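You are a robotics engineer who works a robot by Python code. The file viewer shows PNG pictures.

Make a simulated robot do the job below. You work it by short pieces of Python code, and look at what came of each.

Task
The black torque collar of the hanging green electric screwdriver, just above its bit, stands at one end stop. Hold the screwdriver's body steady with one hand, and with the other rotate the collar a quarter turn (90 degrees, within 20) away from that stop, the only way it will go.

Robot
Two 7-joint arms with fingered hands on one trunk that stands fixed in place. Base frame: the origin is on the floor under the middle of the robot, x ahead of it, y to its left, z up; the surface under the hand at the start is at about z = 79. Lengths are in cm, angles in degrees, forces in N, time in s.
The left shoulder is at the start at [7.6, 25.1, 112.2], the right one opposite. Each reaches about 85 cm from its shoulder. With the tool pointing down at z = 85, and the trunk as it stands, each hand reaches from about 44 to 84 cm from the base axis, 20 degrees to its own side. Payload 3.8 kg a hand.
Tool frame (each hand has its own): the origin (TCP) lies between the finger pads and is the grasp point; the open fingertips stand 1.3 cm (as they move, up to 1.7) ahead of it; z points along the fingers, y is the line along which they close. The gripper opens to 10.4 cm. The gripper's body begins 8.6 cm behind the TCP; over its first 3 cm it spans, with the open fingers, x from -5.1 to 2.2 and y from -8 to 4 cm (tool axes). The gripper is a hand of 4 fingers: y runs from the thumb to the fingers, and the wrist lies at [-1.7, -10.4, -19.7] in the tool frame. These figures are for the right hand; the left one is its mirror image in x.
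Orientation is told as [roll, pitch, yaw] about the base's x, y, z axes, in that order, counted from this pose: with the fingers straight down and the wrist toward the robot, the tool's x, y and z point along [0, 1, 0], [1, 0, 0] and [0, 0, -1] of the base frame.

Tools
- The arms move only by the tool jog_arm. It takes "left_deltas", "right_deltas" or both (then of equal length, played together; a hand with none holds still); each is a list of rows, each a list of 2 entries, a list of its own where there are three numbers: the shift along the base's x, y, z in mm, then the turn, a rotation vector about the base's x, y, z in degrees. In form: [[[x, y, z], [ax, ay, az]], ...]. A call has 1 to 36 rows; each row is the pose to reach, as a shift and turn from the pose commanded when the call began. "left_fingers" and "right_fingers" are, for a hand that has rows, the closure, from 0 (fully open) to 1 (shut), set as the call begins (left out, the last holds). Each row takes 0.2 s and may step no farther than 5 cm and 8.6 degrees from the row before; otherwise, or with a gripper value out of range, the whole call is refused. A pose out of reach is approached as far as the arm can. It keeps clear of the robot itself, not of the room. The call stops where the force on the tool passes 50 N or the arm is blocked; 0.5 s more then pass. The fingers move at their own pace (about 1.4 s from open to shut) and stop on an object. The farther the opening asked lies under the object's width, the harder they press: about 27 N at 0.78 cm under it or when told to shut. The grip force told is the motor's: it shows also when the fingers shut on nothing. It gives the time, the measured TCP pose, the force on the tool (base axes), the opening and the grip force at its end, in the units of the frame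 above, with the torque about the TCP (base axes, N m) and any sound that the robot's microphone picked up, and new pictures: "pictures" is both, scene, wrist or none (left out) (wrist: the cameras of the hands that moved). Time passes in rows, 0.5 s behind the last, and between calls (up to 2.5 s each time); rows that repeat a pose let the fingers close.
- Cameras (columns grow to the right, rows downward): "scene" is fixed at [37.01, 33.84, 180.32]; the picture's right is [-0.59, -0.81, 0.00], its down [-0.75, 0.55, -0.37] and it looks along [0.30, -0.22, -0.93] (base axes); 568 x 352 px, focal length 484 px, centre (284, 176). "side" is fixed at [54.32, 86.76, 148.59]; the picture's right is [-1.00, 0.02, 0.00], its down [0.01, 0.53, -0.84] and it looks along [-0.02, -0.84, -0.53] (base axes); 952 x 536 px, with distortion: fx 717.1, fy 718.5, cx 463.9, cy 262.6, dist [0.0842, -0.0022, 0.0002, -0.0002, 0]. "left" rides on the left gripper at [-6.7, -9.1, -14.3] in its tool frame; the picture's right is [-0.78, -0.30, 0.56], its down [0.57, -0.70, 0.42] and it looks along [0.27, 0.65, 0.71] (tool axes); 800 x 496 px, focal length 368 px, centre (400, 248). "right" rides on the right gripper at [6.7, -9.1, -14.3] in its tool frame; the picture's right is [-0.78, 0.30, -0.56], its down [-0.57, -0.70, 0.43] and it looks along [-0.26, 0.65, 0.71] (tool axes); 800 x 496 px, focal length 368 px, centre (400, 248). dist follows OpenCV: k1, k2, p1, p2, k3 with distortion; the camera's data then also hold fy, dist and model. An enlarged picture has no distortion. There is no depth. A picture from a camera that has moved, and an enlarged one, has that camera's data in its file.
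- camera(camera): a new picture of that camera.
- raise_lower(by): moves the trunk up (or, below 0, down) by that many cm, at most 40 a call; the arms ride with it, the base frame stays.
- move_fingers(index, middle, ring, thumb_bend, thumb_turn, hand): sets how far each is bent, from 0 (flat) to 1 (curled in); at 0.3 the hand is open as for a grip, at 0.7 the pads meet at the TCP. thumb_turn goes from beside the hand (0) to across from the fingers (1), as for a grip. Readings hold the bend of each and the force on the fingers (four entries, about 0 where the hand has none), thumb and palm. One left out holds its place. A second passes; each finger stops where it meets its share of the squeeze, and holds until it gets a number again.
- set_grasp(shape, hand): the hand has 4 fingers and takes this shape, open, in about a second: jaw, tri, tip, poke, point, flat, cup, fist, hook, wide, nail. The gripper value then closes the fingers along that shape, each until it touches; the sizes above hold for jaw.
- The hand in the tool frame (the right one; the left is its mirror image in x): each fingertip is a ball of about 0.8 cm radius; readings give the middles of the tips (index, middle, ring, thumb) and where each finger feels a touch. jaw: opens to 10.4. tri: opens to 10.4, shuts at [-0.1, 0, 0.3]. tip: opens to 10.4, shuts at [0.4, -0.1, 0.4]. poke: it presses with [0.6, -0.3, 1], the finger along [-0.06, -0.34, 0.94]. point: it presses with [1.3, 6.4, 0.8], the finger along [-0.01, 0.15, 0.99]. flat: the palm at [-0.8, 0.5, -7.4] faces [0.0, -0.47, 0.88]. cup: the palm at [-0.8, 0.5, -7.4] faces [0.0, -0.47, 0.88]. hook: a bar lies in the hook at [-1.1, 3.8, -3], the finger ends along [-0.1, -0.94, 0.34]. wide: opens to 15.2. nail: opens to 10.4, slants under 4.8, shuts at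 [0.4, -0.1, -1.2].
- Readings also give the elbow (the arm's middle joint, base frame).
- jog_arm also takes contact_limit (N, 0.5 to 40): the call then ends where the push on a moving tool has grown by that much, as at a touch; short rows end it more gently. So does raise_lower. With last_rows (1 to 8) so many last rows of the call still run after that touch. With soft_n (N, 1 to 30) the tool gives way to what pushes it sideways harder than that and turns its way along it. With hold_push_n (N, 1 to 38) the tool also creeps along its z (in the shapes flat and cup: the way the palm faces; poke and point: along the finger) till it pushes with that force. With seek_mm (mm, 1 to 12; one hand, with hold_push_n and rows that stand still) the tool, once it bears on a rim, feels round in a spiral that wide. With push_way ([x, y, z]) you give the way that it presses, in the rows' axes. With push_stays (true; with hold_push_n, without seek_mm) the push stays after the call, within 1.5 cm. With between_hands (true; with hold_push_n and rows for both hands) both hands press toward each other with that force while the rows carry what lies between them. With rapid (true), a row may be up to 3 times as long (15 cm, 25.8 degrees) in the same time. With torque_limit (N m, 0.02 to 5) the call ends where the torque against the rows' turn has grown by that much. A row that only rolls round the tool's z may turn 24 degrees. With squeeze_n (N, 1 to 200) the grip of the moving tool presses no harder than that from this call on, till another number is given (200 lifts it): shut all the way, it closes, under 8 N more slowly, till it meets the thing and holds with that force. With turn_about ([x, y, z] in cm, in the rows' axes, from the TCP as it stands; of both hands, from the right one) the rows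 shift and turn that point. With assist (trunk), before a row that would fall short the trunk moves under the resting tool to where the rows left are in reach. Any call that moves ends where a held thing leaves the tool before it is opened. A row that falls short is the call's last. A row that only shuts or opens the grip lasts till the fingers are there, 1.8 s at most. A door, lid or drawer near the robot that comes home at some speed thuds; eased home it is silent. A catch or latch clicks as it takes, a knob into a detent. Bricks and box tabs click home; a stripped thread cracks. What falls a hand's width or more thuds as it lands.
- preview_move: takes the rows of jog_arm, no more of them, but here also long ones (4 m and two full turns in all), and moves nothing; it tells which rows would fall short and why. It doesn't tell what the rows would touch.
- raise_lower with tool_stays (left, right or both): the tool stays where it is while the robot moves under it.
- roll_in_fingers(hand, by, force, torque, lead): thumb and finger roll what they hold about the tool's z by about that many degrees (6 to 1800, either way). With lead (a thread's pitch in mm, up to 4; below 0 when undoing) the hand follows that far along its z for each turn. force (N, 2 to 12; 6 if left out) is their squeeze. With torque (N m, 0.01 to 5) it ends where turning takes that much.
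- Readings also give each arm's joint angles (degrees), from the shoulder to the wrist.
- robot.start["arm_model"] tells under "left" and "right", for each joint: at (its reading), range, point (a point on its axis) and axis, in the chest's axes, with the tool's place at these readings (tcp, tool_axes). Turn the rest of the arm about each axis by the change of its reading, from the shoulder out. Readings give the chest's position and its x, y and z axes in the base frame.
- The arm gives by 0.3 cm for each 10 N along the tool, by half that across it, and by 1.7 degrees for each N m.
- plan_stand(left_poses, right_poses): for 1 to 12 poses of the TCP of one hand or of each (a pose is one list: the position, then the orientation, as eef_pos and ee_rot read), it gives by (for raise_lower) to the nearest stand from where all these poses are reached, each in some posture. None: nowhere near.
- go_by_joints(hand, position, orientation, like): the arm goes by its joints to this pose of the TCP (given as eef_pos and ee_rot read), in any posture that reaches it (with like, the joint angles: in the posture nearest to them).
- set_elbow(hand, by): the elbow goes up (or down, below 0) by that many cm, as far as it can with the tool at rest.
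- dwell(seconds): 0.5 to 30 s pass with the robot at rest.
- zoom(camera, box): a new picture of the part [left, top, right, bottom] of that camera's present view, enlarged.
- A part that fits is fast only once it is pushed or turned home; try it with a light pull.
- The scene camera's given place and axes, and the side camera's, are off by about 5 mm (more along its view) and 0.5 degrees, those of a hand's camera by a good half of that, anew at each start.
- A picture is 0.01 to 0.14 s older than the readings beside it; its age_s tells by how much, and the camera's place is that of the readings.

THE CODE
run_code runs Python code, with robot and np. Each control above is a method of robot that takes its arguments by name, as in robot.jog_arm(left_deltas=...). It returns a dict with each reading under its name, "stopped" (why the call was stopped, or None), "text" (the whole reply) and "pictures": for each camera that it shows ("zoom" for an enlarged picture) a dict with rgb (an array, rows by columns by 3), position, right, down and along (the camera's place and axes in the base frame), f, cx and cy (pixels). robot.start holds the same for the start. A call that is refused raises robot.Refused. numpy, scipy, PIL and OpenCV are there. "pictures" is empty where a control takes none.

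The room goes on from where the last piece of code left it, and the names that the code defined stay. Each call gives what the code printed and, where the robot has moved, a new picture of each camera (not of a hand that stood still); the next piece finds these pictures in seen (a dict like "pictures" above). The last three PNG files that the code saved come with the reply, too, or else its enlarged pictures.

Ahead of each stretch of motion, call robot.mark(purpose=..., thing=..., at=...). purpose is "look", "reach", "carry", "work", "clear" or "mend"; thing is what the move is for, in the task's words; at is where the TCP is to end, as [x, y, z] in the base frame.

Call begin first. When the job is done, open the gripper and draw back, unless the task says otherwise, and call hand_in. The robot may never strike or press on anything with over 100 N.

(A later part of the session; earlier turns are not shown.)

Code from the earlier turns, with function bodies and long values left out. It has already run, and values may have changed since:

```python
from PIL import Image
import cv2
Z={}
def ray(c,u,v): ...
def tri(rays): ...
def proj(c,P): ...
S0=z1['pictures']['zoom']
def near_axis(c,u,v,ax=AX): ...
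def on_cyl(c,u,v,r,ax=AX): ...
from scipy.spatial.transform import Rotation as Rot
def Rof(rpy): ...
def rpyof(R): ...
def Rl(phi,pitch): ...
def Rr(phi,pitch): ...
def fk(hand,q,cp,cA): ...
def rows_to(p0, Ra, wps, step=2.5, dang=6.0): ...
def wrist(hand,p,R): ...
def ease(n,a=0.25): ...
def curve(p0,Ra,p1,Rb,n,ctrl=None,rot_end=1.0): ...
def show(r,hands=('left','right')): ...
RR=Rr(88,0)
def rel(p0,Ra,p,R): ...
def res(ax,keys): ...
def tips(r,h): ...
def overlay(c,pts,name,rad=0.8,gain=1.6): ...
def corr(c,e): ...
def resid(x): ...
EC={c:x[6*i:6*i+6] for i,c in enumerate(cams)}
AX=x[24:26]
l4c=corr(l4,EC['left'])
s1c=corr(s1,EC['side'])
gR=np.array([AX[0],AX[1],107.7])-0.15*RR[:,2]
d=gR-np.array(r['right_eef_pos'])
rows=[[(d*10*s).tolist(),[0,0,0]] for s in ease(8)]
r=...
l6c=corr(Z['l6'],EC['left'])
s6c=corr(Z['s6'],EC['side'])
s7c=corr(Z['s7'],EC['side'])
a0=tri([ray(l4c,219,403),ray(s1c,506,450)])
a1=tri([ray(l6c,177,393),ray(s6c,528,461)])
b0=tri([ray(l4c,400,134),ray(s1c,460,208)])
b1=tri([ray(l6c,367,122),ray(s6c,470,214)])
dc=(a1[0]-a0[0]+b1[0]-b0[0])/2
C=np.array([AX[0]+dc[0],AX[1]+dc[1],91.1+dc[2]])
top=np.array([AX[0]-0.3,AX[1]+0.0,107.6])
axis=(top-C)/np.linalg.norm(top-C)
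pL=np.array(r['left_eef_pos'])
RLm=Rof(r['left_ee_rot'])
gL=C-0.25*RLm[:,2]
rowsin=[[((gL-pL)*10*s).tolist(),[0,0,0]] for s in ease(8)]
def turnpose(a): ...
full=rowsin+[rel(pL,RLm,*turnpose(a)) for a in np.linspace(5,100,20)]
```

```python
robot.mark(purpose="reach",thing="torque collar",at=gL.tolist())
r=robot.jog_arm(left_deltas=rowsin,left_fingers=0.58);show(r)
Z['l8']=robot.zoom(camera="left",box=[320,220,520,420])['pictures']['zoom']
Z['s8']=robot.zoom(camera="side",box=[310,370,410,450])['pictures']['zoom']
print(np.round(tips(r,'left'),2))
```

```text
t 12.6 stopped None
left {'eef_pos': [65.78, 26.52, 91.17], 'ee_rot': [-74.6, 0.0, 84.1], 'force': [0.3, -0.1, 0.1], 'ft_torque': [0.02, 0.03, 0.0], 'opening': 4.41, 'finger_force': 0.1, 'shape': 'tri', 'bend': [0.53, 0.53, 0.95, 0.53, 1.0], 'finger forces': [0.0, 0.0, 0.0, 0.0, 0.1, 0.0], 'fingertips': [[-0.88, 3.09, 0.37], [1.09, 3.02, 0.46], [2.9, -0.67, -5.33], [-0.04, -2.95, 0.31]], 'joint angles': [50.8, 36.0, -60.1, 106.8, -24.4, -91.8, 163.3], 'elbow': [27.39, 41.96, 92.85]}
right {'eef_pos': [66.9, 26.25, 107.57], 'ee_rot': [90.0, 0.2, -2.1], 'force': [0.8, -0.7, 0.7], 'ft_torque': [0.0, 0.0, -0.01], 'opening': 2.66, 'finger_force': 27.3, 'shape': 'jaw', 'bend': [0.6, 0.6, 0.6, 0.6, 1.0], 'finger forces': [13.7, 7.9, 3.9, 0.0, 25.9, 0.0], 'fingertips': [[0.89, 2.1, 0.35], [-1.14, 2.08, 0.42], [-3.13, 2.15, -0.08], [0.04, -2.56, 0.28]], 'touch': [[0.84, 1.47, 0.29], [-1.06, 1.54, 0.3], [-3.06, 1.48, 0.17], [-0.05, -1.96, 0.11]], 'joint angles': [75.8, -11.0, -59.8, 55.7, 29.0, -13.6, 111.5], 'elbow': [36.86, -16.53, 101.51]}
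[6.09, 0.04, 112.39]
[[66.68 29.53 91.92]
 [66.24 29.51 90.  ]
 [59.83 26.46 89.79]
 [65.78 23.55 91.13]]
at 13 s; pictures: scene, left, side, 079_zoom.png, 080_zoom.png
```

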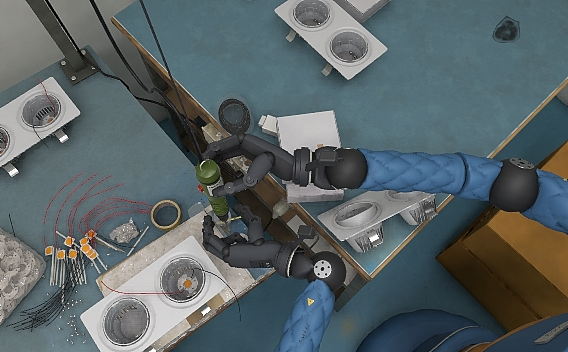

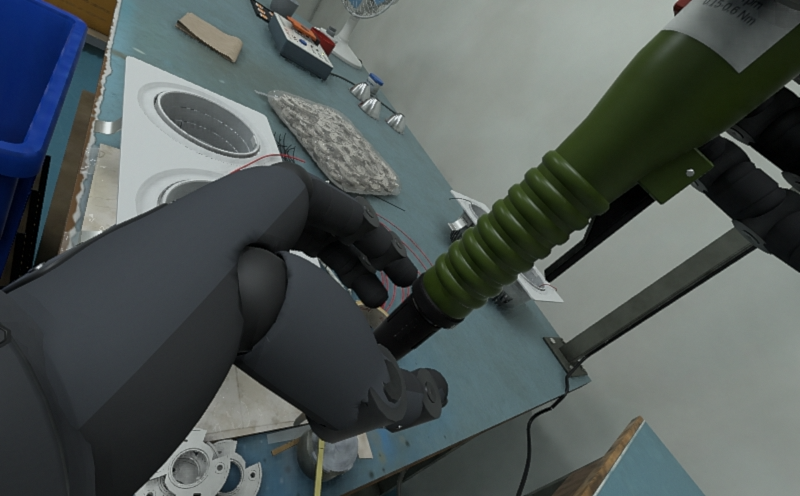

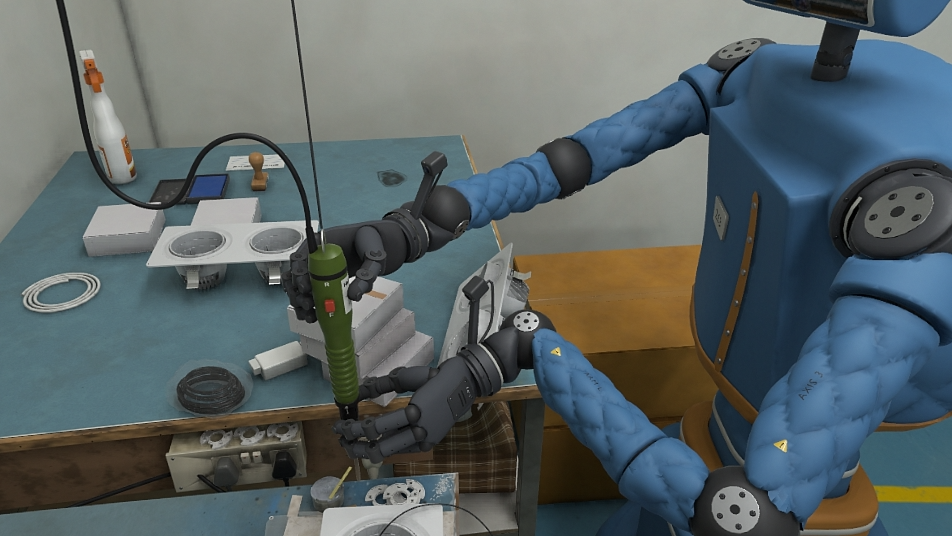

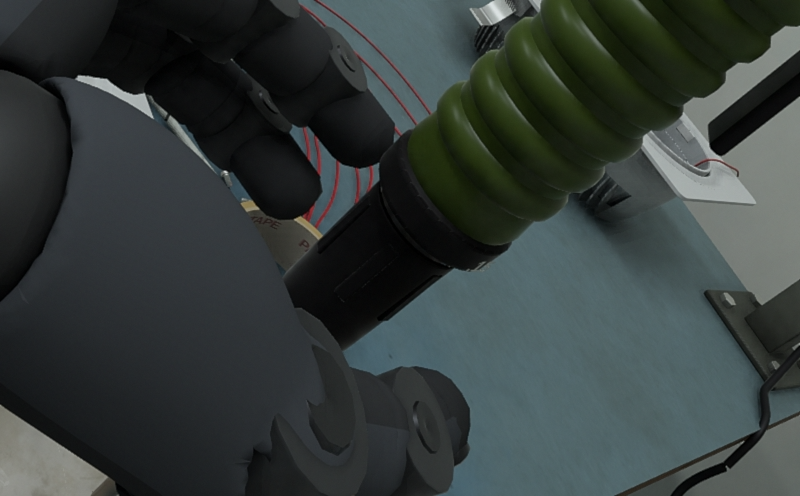

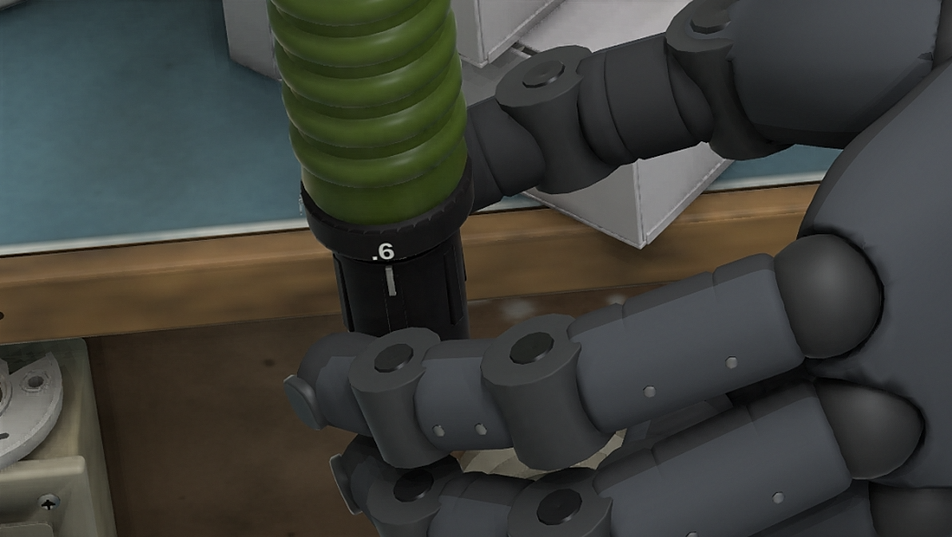

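```python
l8c=corr(Z['l8'],EC['left']);s8c=corr(Z['s8'],EC['side'])
print([near_axis(l8c,*p,C[:2]) for p in [(300,258),(365,335)]],[near_axis(s8c,*p,C[:2]) for p in [(334,262),(463,245)]])
print('ring bottom',on_cyl(l8c,412,240,1.4,C[:2]))
r=robot.jog_arm(left_deltas=[[[0,0,0],[0,0,0]]]*3,left_fingers=1.0);show(r)
r=robot.dwell(seconds=0.5) if r['left_finger_force']<15 else r
show(r)
Z['l9']=robot.zoom(camera="left",box=[320,220,520,420])['pictures']['zoom']
Z['s9']=robot.zoom(camera="side",box=[310,370,410,450])['pictures']['zoom']
```

```text
[(90.15, 1.19), (90.08, -0.78)] [(91.8, 1.16), (91.75, -0.98)]
ring bottom (array([64.9 , 25.62, 93.14]), -149.4)
t 14.7 stopped None
left {'eef_pos': [65.72, 26.34, 91.19], 'ee_rot': [-74.8, 0.0, 84.2], 'force': [0.7, 0.4, -0.2], 'mean force': [0.34, 0.18, 0.22], 'ft_torque': [0.04, 0.0, 0.01], 'opening': 1.3, 'finger_force': 27.3, 'shape': 'tri', 'bend': [0.66, 0.67, 0.99, 0.62, 1.0], 'finger forces': [12.6, 11.6, 0.0, 0.1, 24.0, 0.0], 'fingertips': [[-0.82, 1.41, 0.4], [1.1, 1.33, 0.31], [3.01, -0.74, -5.98], [-0.01, -1.61, 0.17]], 'touch': [[-0.81, 0.82, 0.26], [1.12, 0.78, 0.41], None, [-0.03, -1.1, 0.21]], 'joint angles': [50.9, 35.9, -60.2, 106.8, -24.5, -91.9, 163.3], 'elbow': [27.39, 41.96, 92.85]}
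right {'eef_pos': [66.9, 26.25, 107.61], 'ee_rot': [89.8, 0.2, -2.1], 'force': [-0.1, 0.1, 0.0], 'mean force': [-0.11, -0.15, 0.09], 'ft_torque': [-0.07, 0.01, -0.01], 'opening': 2.66, 'finger_force': 26.8, 'shape': 'jaw', 'bend': [0.6, 0.6, 0.6, 0.6, 1.0], 'finger forces': [13.7, 7.7, 3.9, 0.0, 25.8, 0.0], 'fingertips': [[0.89, 2.1, 0.35], [-1.14, 2.08, 0.42], [-3.1, 2.08, 0.01], [0.04, -2.56, 0.28]], 'touch': [[0.9, 1.73, 0.33], [-1.09, 1.6, 0.29], [-3.11, 1.5, 0.09], [-0.03, -2.08, 0.26]], 'joint angles': [75.8, -11.0, -59.8, 55.7, 29.0, -13.8, 111.5], 'elbow': [36.86, -16.53, 101.51]}
[6.08, 0.04, 112.4]
t 14.7 stopped None
left {'eef_pos': [65.72, 26.34, 91.19], 'ee_rot': [-74.8, 0.0, 84.2], 'force': [0.7, 0.4, -0.2], 'mean force': [0.34, 0.18, 0.22], 'ft_torque': [0.04, 0.0, 0.01], 'opening': 1.3, 'finger_force': 27.3, 'shape': 'tri', 'bend': [0.66, 0.67, 0.99, 0.62, 1.0], 'finger forces': [12.6, 11.6, 0.0, 0.1, 24.0, 0.0], 'fingertips': [[-0.82, 1.41, 0.4], [1.1, 1.33, 0.31], [3.01, -0.74, -5.98], [-0.01, -1.61, 0.17]], 'touch': [[-0.81, 0.82, 0.26], [1.12, 0.78, 0.41], None, [-0.03, -1.1, 0.21]], 'joint angles': [50.9, 35.9, -60.2, 106.8, -24.5, -91.9, 163.3], 'elbow': [27.39, 41.96, 92.85]}
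right {'eef_pos': [66.9, 26.25, 107.61], 'ee_rot': [89.8, 0.2, -2.1], 'force': [-0.1, 0.1, 0.0], 'mean force': [-0.11, -0.15, 0.09], 'ft_torque': [-0.07, 0.01, -0.01], 'opening': 2.66, 'finger_force': 26.8, 'shape': 'jaw', 'bend': [0.6, 0.6, 0.6, 0.6, 1.0], 'finger forces': [13.7, 7.7, 3.9, 0.0, 25.8, 0.0], 'fingertips': [[0.89, 2.1, 0.35], [-1.14, 2.08, 0.42], [-3.1, 2.08, 0.01], [0.04, -2.56, 0.28]], 'touch': [[0.9, 1.73, 0.33], [-1.09, 1.6, 0.29], [-3.11, 1.5, 0.09], [-0.03, -2.08, 0.26]], 'joint angles': [75.8, -11.0, -59.8, 55.7, 29.0, -13.8, 111.5], 'elbow': [36.86, -16.53, 101.51]}
[6.08, 0.04, 112.4]
at 15 s; pictures: scene, left, side, 083_zoom.png, 084_zoom.png
```

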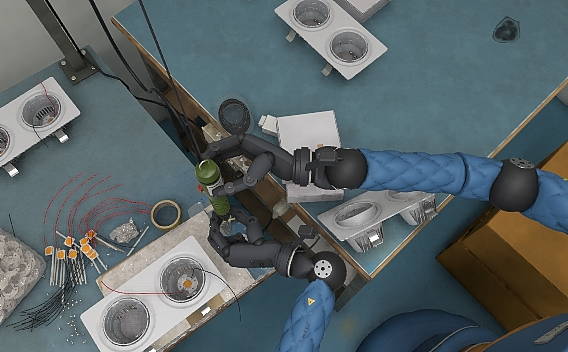

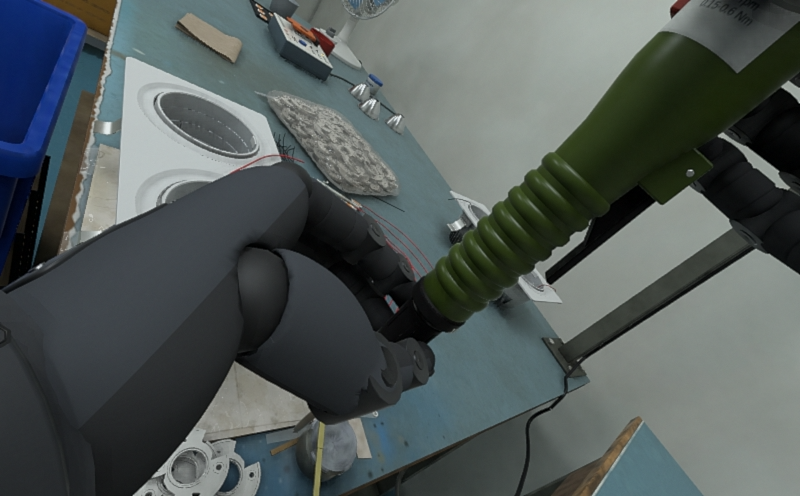

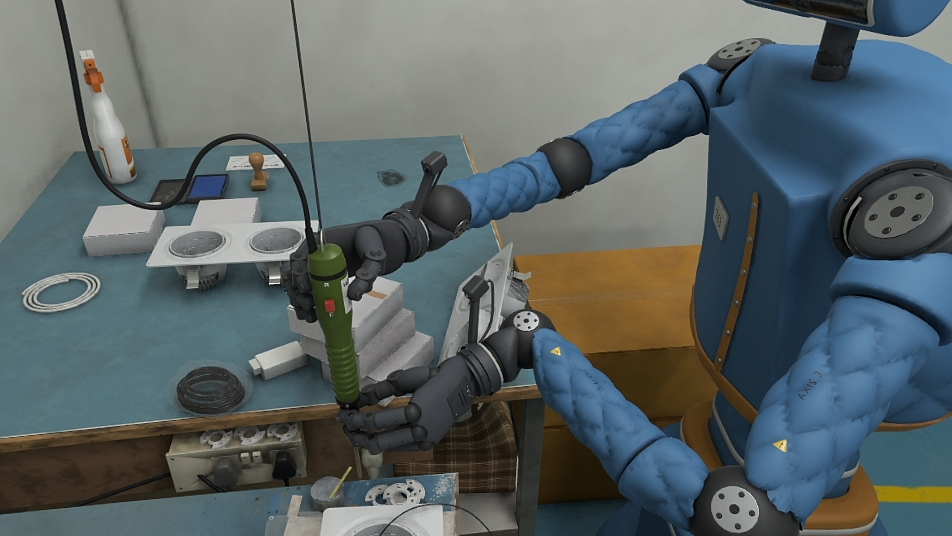

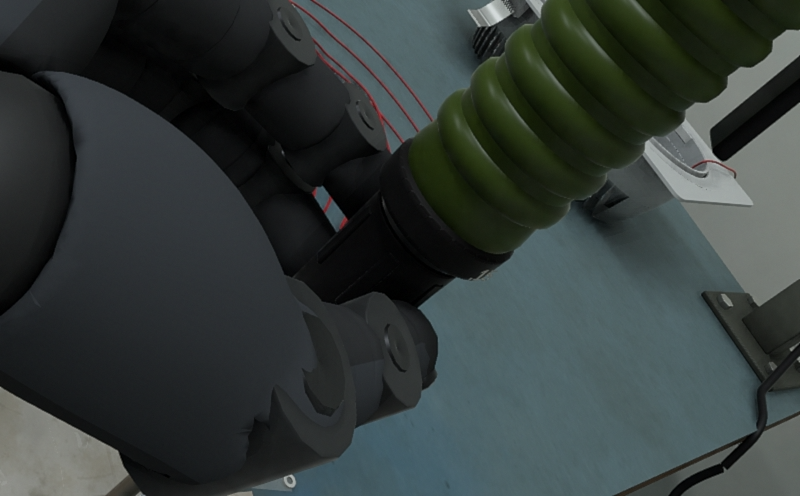

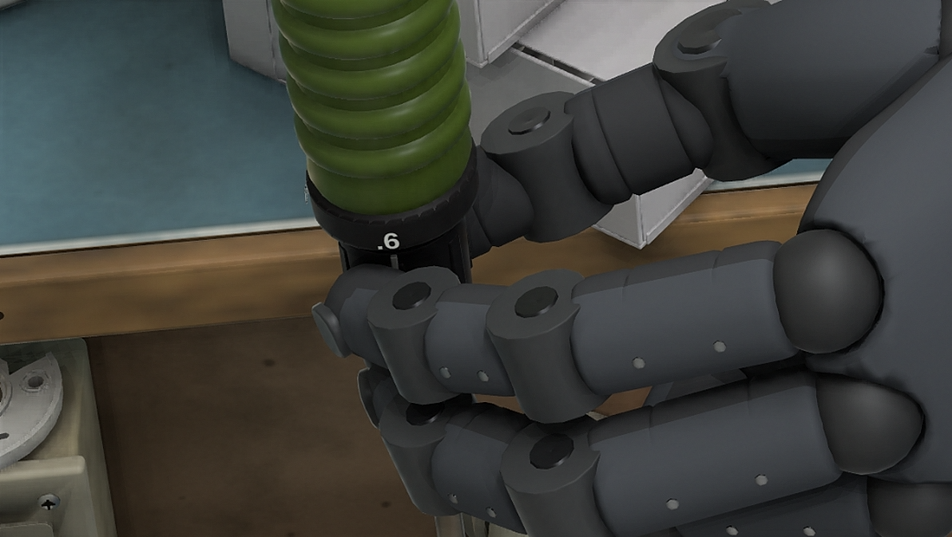

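```python
RLm=Rof(r['left_ee_rot']);pL=np.array(r['left_eef_pos']);r_before=r
off=RLm@np.array([0,-0.15,0.25])
rows=[[[0,0,0],(-axis*92*s).tolist()] for s in ease(22,0.2)]
robot.mark(purpose="work",thing="torque collar",at=pL.tolist())
r=robot.jog_arm(left_deltas=rows,turn_about=off.tolist(),torque_limit=0.35);print(r['text'])
Z['l10']=robot.zoom(camera="left",box=[320,220,520,420])['pictures']['zoom']
Z['s10']=robot.zoom(camera="side",box=[310,370,410,450])['pictures']['zoom']
```

```text
t: 19.6
left_eef_pos: [66.17, 26.55, 91.24]
left_ee_rot: [-76.4, 2.1, -8.1]
left_force: [-0.4, 0.9, -0.1]
left_ft_torque: [-0.01, -0.05, 0.03]
left_opening: 1.26
left_finger_force: 27.6
left_shape: tri
left_bend: [0.66, 0.67, 1.0, 0.62, 1.0]
left_finger forces: [13.0, 10.4, 0.0, 0.1, 24.4, 0.1]
left_fingertips: [[-0.86, 1.32, 0.36], [1.06, 1.15, 0.33], [3.01, -0.45, -6.39], [-0.01, -1.61, 0.17]]
left_touch: [[-0.83, 0.94, 0.36], [1.07, 0.74, 0.47], -, [0.05, -1.07, 0.21]]
left_joint angles: [85.5, 48.3, -101.7, 54.8, 7.3, 52.4, 153.8]
left_elbow: [30.45, 47.35, 106.11]
right_eef_pos: [66.93, 26.26, 107.63]
right_ee_rot: [89.8, 0.2, -2.1]
right_force: [0.8, 0.0, 0.3]
right_ft_torque: [-0.05, -0.01, -0.03]
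right_opening: 2.65
right_finger_force: 27.2
right_shape: jaw
right_bend: [0.6, 0.6, 0.61, 0.6, 1.0]
right_finger forces: [13.8, 7.6, 3.9, 0.0, 25.7, 0.0]
right_fingertips: [[0.89, 2.1, 0.35], [-1.14, 2.08, 0.42], [-3.1, 2.08, 0.01], [0.04, -2.56, 0.28]]
right_touch: [[0.88, 1.59, 0.24], [-1.12, 1.62, 0.2], [-3.12, 1.51, 0.1], [-0.01, -2.12, 0.19]]
right_joint angles: [75.8, -10.9, -59.6, 56.0, 28.9, -13.9, 111.5]
right_elbow: [36.86, -16.53, 101.51]
left joints allow a turn about the tool's z of: [30.0, -20.0]
trunk travel left (down, up): [-27.5, 48.1]
chest position: [6.1, 0.21, 112.42]
chest axes: [[0.988, -0.0003, -0.1547], [0.0, 1.0, -0.0017], [0.1547, 0.0017, 0.988]]
at 20 s; pictures: scene, left, side, 087_zoom.png, 088_zoom.png
```

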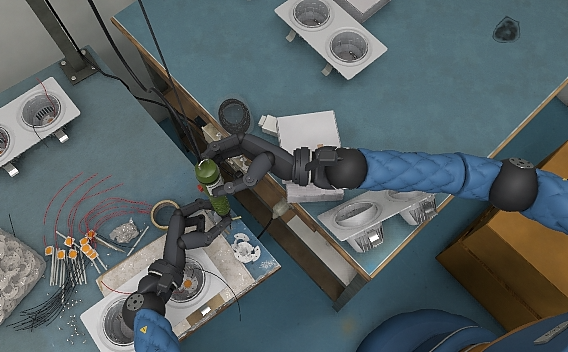

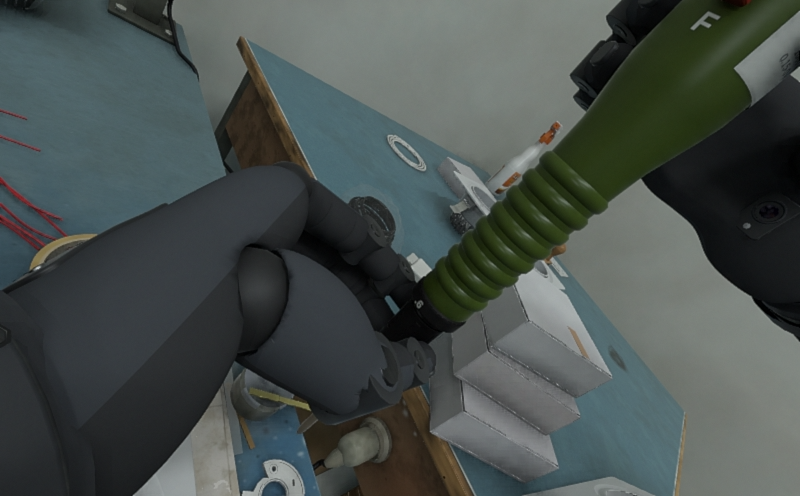

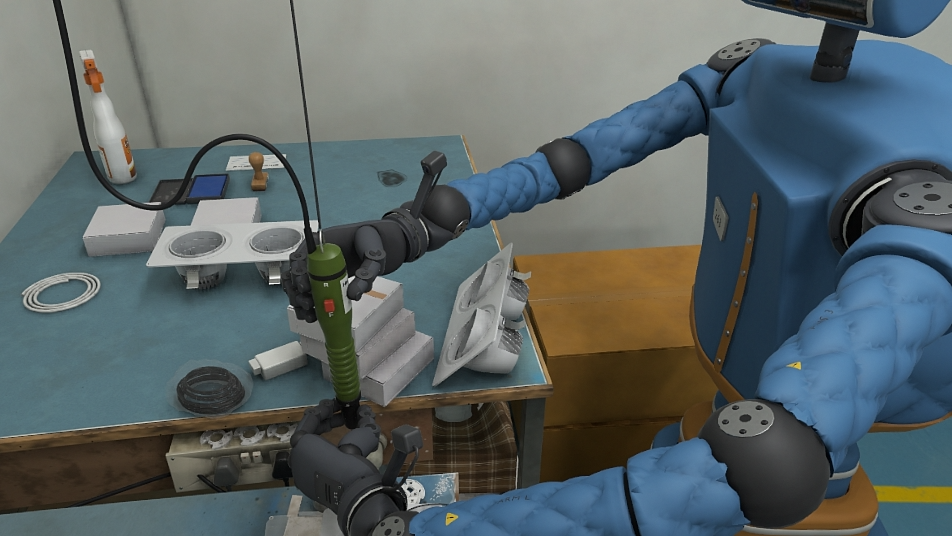

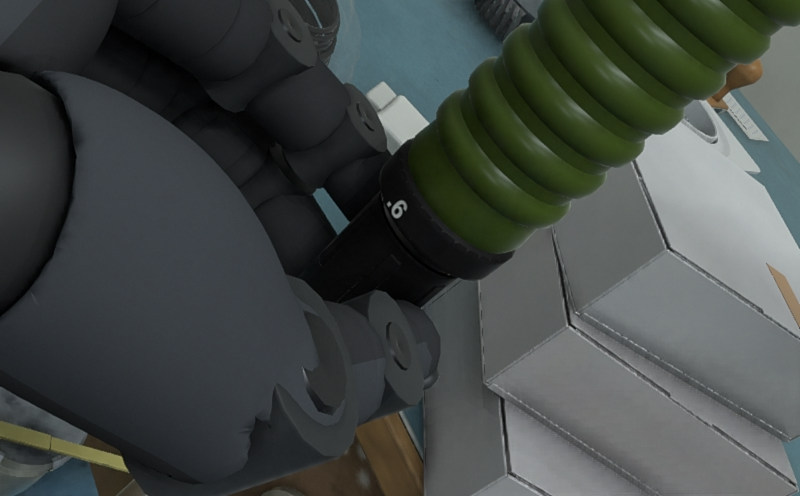

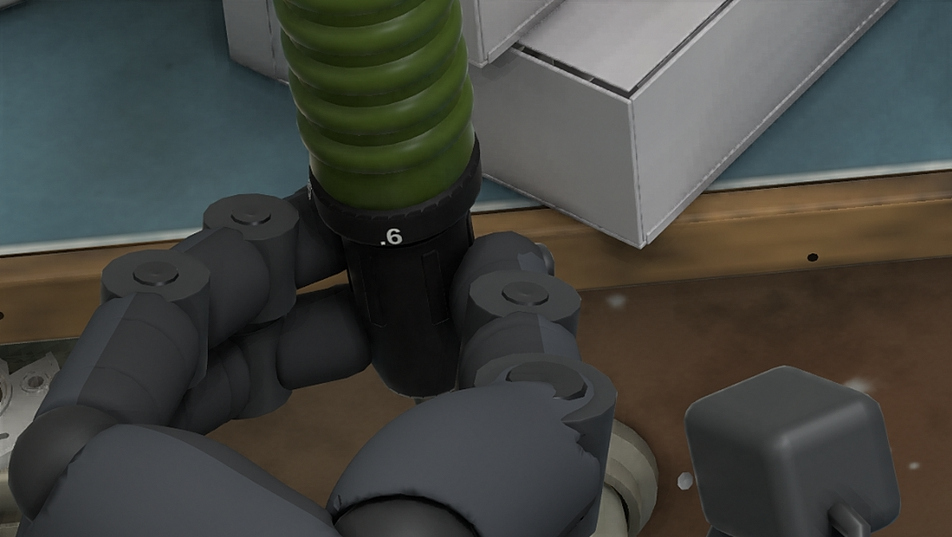

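```python
def enh(c,box,s=3,hi=60):
    im=c['rgb'][box[1]:box[3],box[0]:box[2]].astype(float)
    return cv2.resize(np.clip(im*255/hi,0,255).astype(np.uint8),None,fx=s,fy=s,interpolation=cv2.INTER_CUBIC)
Image.fromarray(np.hstack([enh(Z['l9'],(290,170,490,330)),enh(Z['l10'],(290,170,490,330))])).save('a.png')
Z['s11']=robot.zoom(camera="side",box=[325,385,370,440])['pictures']['zoom']
Image.fromarray(enh(Z['s11'],(300,100,660,480),2,80)).save('b.png')
```

```text
at 20 s; pictures: a.png, b.png
```

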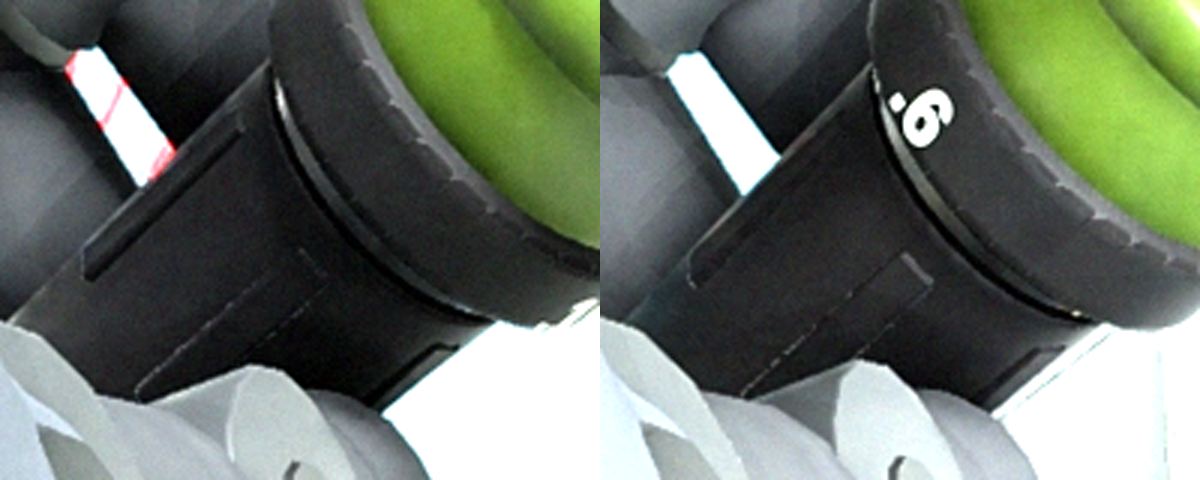

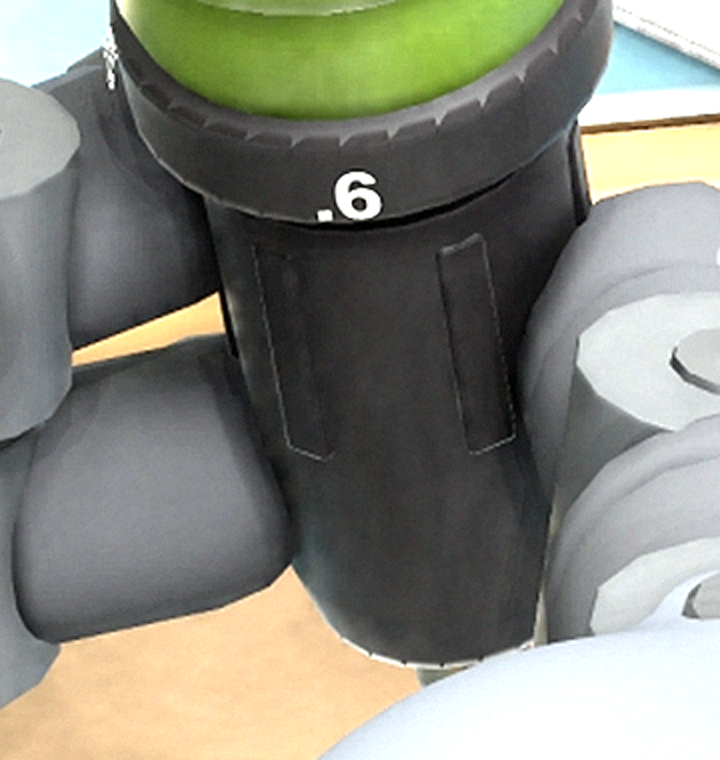

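```python
RLm=Rof(r['left_ee_rot']);pL=np.array(r['left_eef_pos'])
endL=np.array([59.0,39.0,99.0]);REnd=Rot.from_rotvec([0,0,np.radians(15)]).as_matrix()@RLm
rows=curve(pL,RLm,endL,REnd,11,ctrl=pL-8*RLm[:,2])
pv=robot.preview_move(left_deltas=rows);print(pv['text'])
if 'every row is in reach' in pv['text']:
    robot.mark(purpose="clear",thing="torque collar",at=endL.tolist())
    r=robot.jog_arm(left_deltas=[[[0,0,0],[0,0,0]]]*3+rows,left_fingers=0.0);show(r)
    Z['l12']=robot.zoom(camera="left",box=[400,200,700,420])['pictures']['zoom']
    Z['s12']=robot.zoom(camera="side",box=[325,385,370,440])['pictures']['zoom']
```

```text
every row is in reach
left fingertips at the last pose, as now bent (base frame): [[60.4, 38.4, 99.6], [60.1, 39.0, 97.8], [57.6, 45.7, 97.6], [57.4, 38.5, 99.0]]
t 27.7 stopped None
left {'eef_pos': [58.95, 38.88, 98.91], 'ee_rot': [-76.4, 2.5, 7.0], 'force': [0.9, 0.9, 1.3], 'ft_torque': [0.03, 0.06, -0.02], 'opening': 9.35, 'finger_force': 0.0, 'shape': 'tri', 'bend': [0.31, 0.3, 0.95, 0.36, 0.98], 'finger forces': [0.0, 0.0, 0.0, 0.1, 0.0, 0.0], 'fingertips': [[-1.16, 5.87, 0.37], [1.14, 5.92, 0.36], [3.0, -0.72, -5.34], [0.0, -6.02, 0.13]], 'joint angles': [94.7, 77.9, -102.3, 82.3, 1.3, 40.1, 163.0], 'elbow': [17.36, 55.77, 110.69]}
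right {'eef_pos': [66.91, 26.28, 107.62], 'ee_rot': [89.9, 0.1, -2.1], 'force': [-0.9, 0.6, -0.7], 'ft_torque': [0.01, -0.07, 0.01], 'opening': 2.57, 'finger_force': 27.0, 'shape': 'jaw', 'bend': [0.6, 0.6, 0.61, 0.6, 1.0], 'finger forces': [12.9, 7.7, 4.5, 0.0, 25.7, 0.0], 'fingertips': [[0.89, 2.1, 0.35], [-1.14, 2.08, 0.42], [-3.1, 2.08, 0.01], [0.04, -2.56, 0.28]], 'touch': [[0.86, 1.61, 0.28], [-1.08, 1.61, 0.28], [-3.1, 1.54, 0.05], [-0.01, -2.1, 0.22]], 'joint angles': [75.9, -10.9, -59.8, 55.8, 29.2, -13.6, 111.5], 'elbow': [36.87, -16.34, 101.83]}
[6.12, 0.23, 112.36]
at 28 s; pictures: scene, left, side, 093_zoom.png, 094_zoom.png
```

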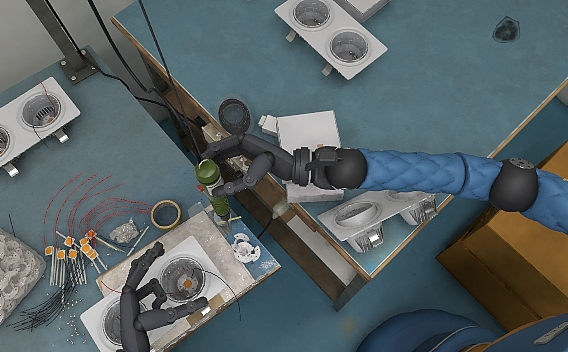

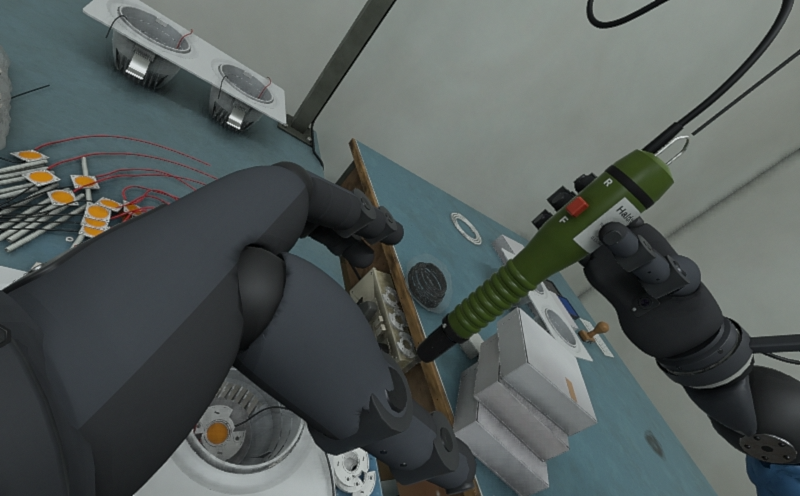

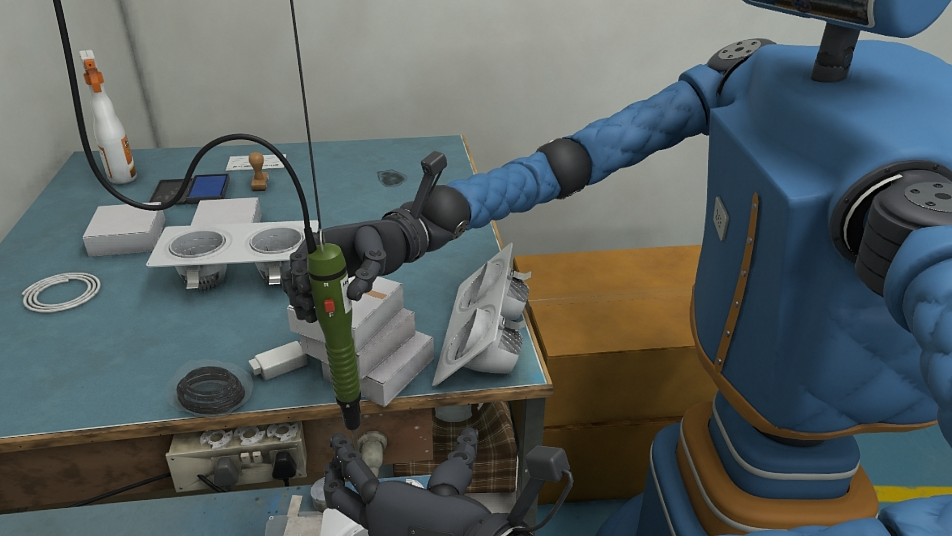

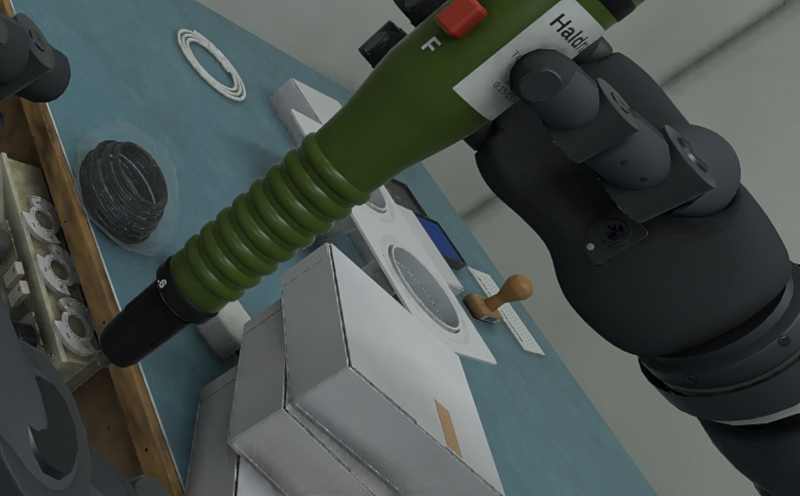

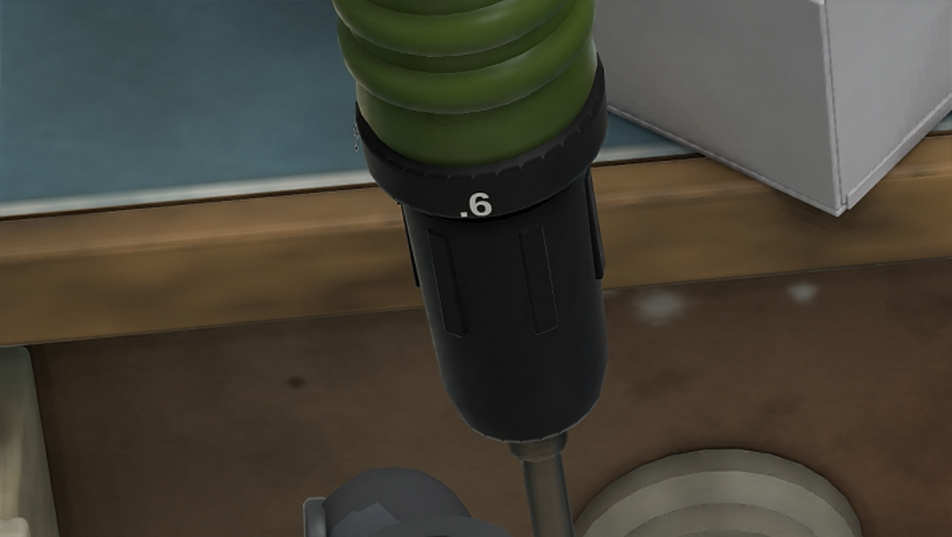

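```python
RRm=Rof(r['right_ee_rot']);pR=np.array(r['right_eef_pos'])
endR=np.array([62.0,11.0,109.5])
rows=curve(pR,RRm,endR,RRm,10,ctrl=pR-10*RRm[:,2])
pv=robot.preview_move(right_deltas=rows);print(pv['text'])
if 'every row is in reach' in pv['text']:
    robot.mark(purpose="clear",thing="screwdriver's body",at=endR.tolist())
    r=robot.jog_arm(right_deltas=[[[0,0,0],[0,0,0]]]*3+rows,right_fingers=0.0);show(r)
    Z['s13']=robot.zoom(camera="side",box=[320,385,365,440])['pictures']['zoom']
    Z['s14']=robot.zoom(camera="side",box=[270,220,410,490])['pictures']['zoom']
    Z['r13']=robot.zoom(camera="right",box=[400,380,560,496])['pictures']['zoom']
```

```text
every row is in reach
right fingertips at the last pose, as now bent (base frame): [[64.0, 11.2, 110.4], [64.0, 11.2, 108.4], [63.9, 10.8, 106.4], [59.3, 11.3, 109.5]]
t 34.3 stopped None
left {'eef_pos': [58.98, 38.87, 98.91], 'ee_rot': [-76.4, 2.4, 6.9], 'force': [0.0, -0.7, -0.2], 'ft_torque': [-0.02, 0.04, -0.04], 'opening': 9.35, 'finger_force': 0.0, 'shape': 'tri', 'bend': [0.31, 0.3, 0.95, 0.36, 0.98], 'finger forces': [0.0, 0.0, 0.1, 0.0, 0.0, 0.0], 'fingertips': [[-1.16, 5.87, 0.37], [1.14, 5.92, 0.36], [3.0, -0.72, -5.34], [0.0, -6.02, 0.13]], 'joint angles': [94.4, 77.7, -102.2, 81.8, 1.6, 40.4, 162.6], 'elbow': [16.97, 55.7, 110.98]}
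right {'eef_pos': [61.85, 10.77, 109.49], 'ee_rot': [89.9, 0.2, -2.1], 'force': [0.9, -0.1, 0.5], 'ft_torque': [0.01, 0.02, -0.02], 'opening': 10.21, 'finger_force': 0.0, 'shape': 'jaw', 'bend': [0.33, 0.3, 0.3, 0.3, 0.98], 'finger forces': [0.1, 0.1, 0.0, 0.0, 0.1, 0.0], 'fingertips': [[1.16, 5.38, 0.42], [-1.08, 5.94, 0.34], [-3.48, 6.02, -0.06], [0.04, -5.99, 0.09]], 'joint angles': [70.0, 18.5, -59.2, 95.7, 29.1, -25.1, 121.6], 'elbow': [36.11, -32.9, 98.68]}
[6.12, 0.15, 112.63]
at 35 s; pictures: scene, right, side, 098_zoom.png, 099_zoom.png, 100_zoom.png
```

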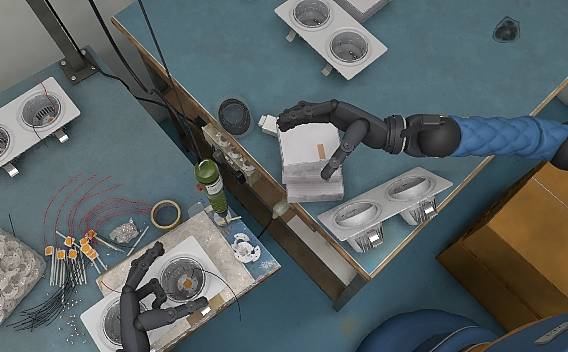

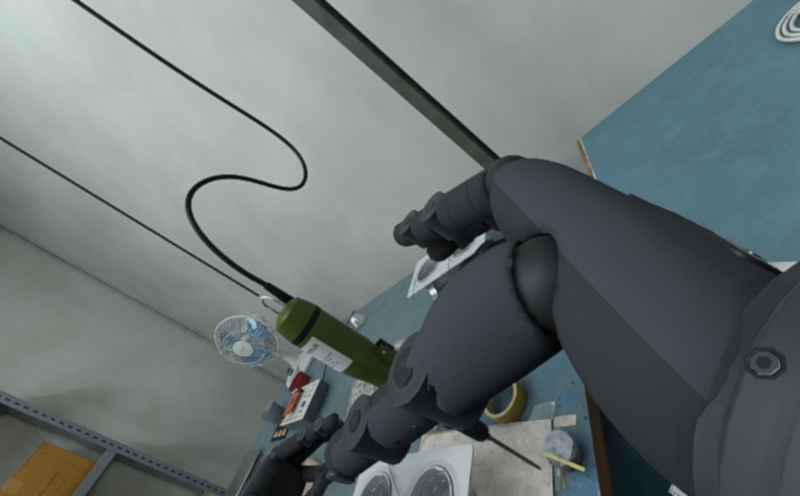

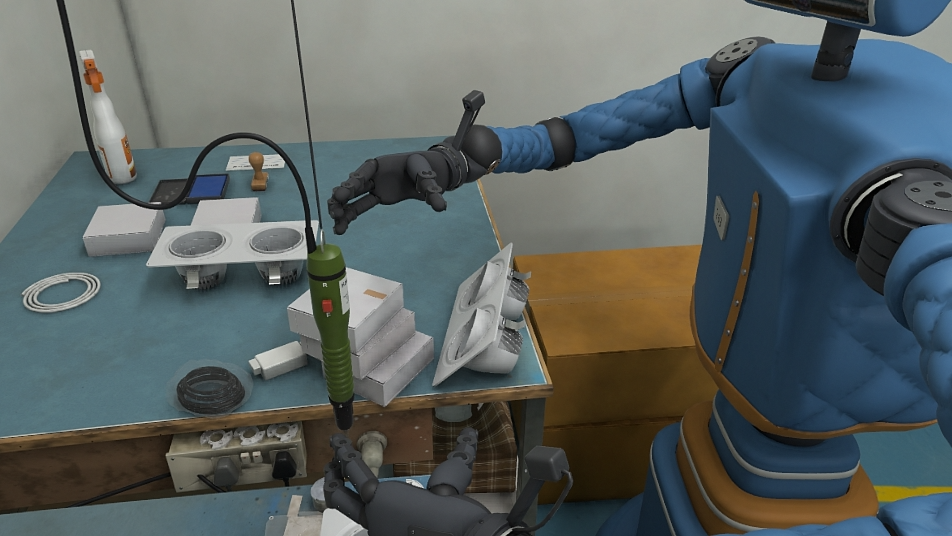

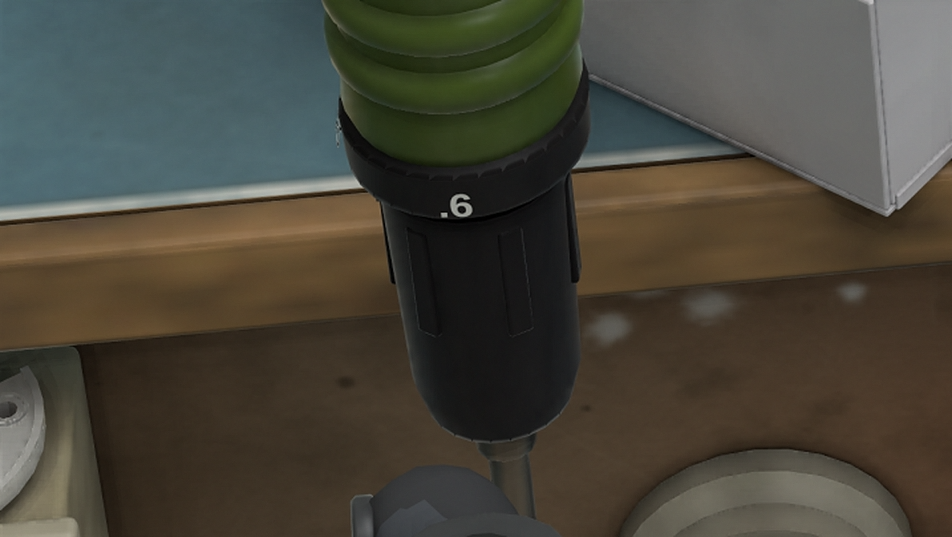

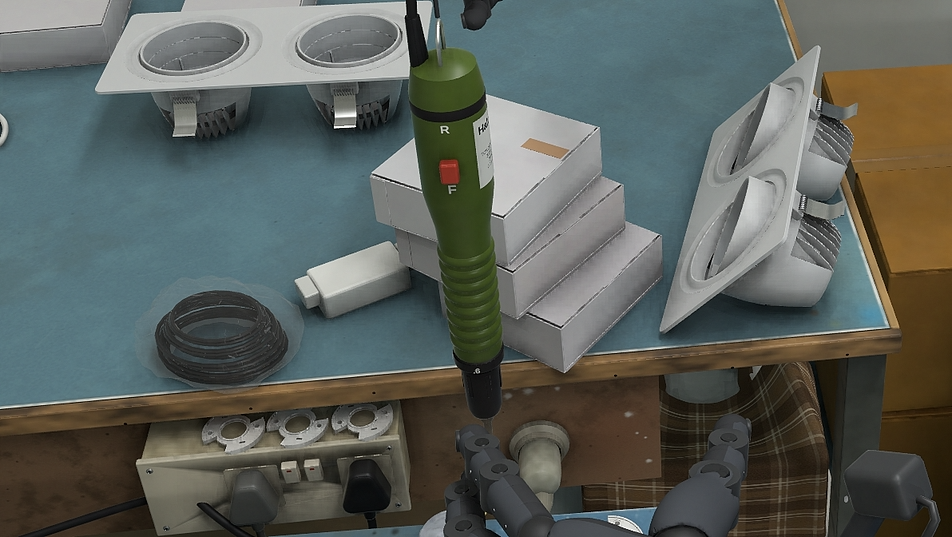

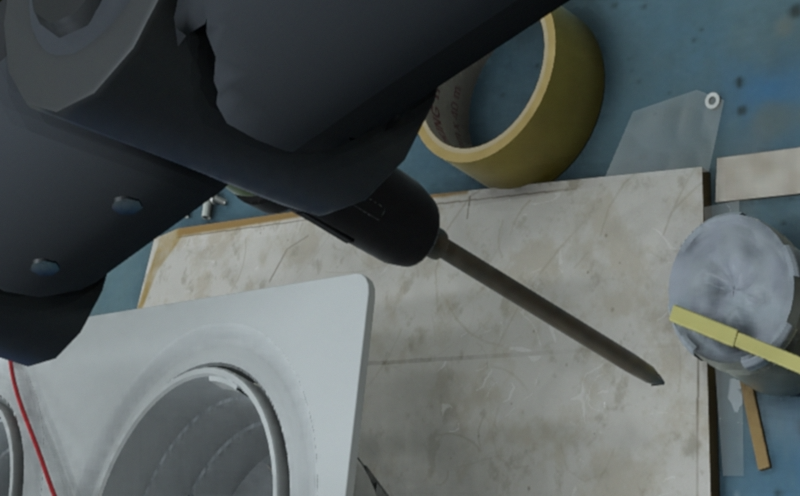

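Request:
hand_in()

```text
Handed in.
```

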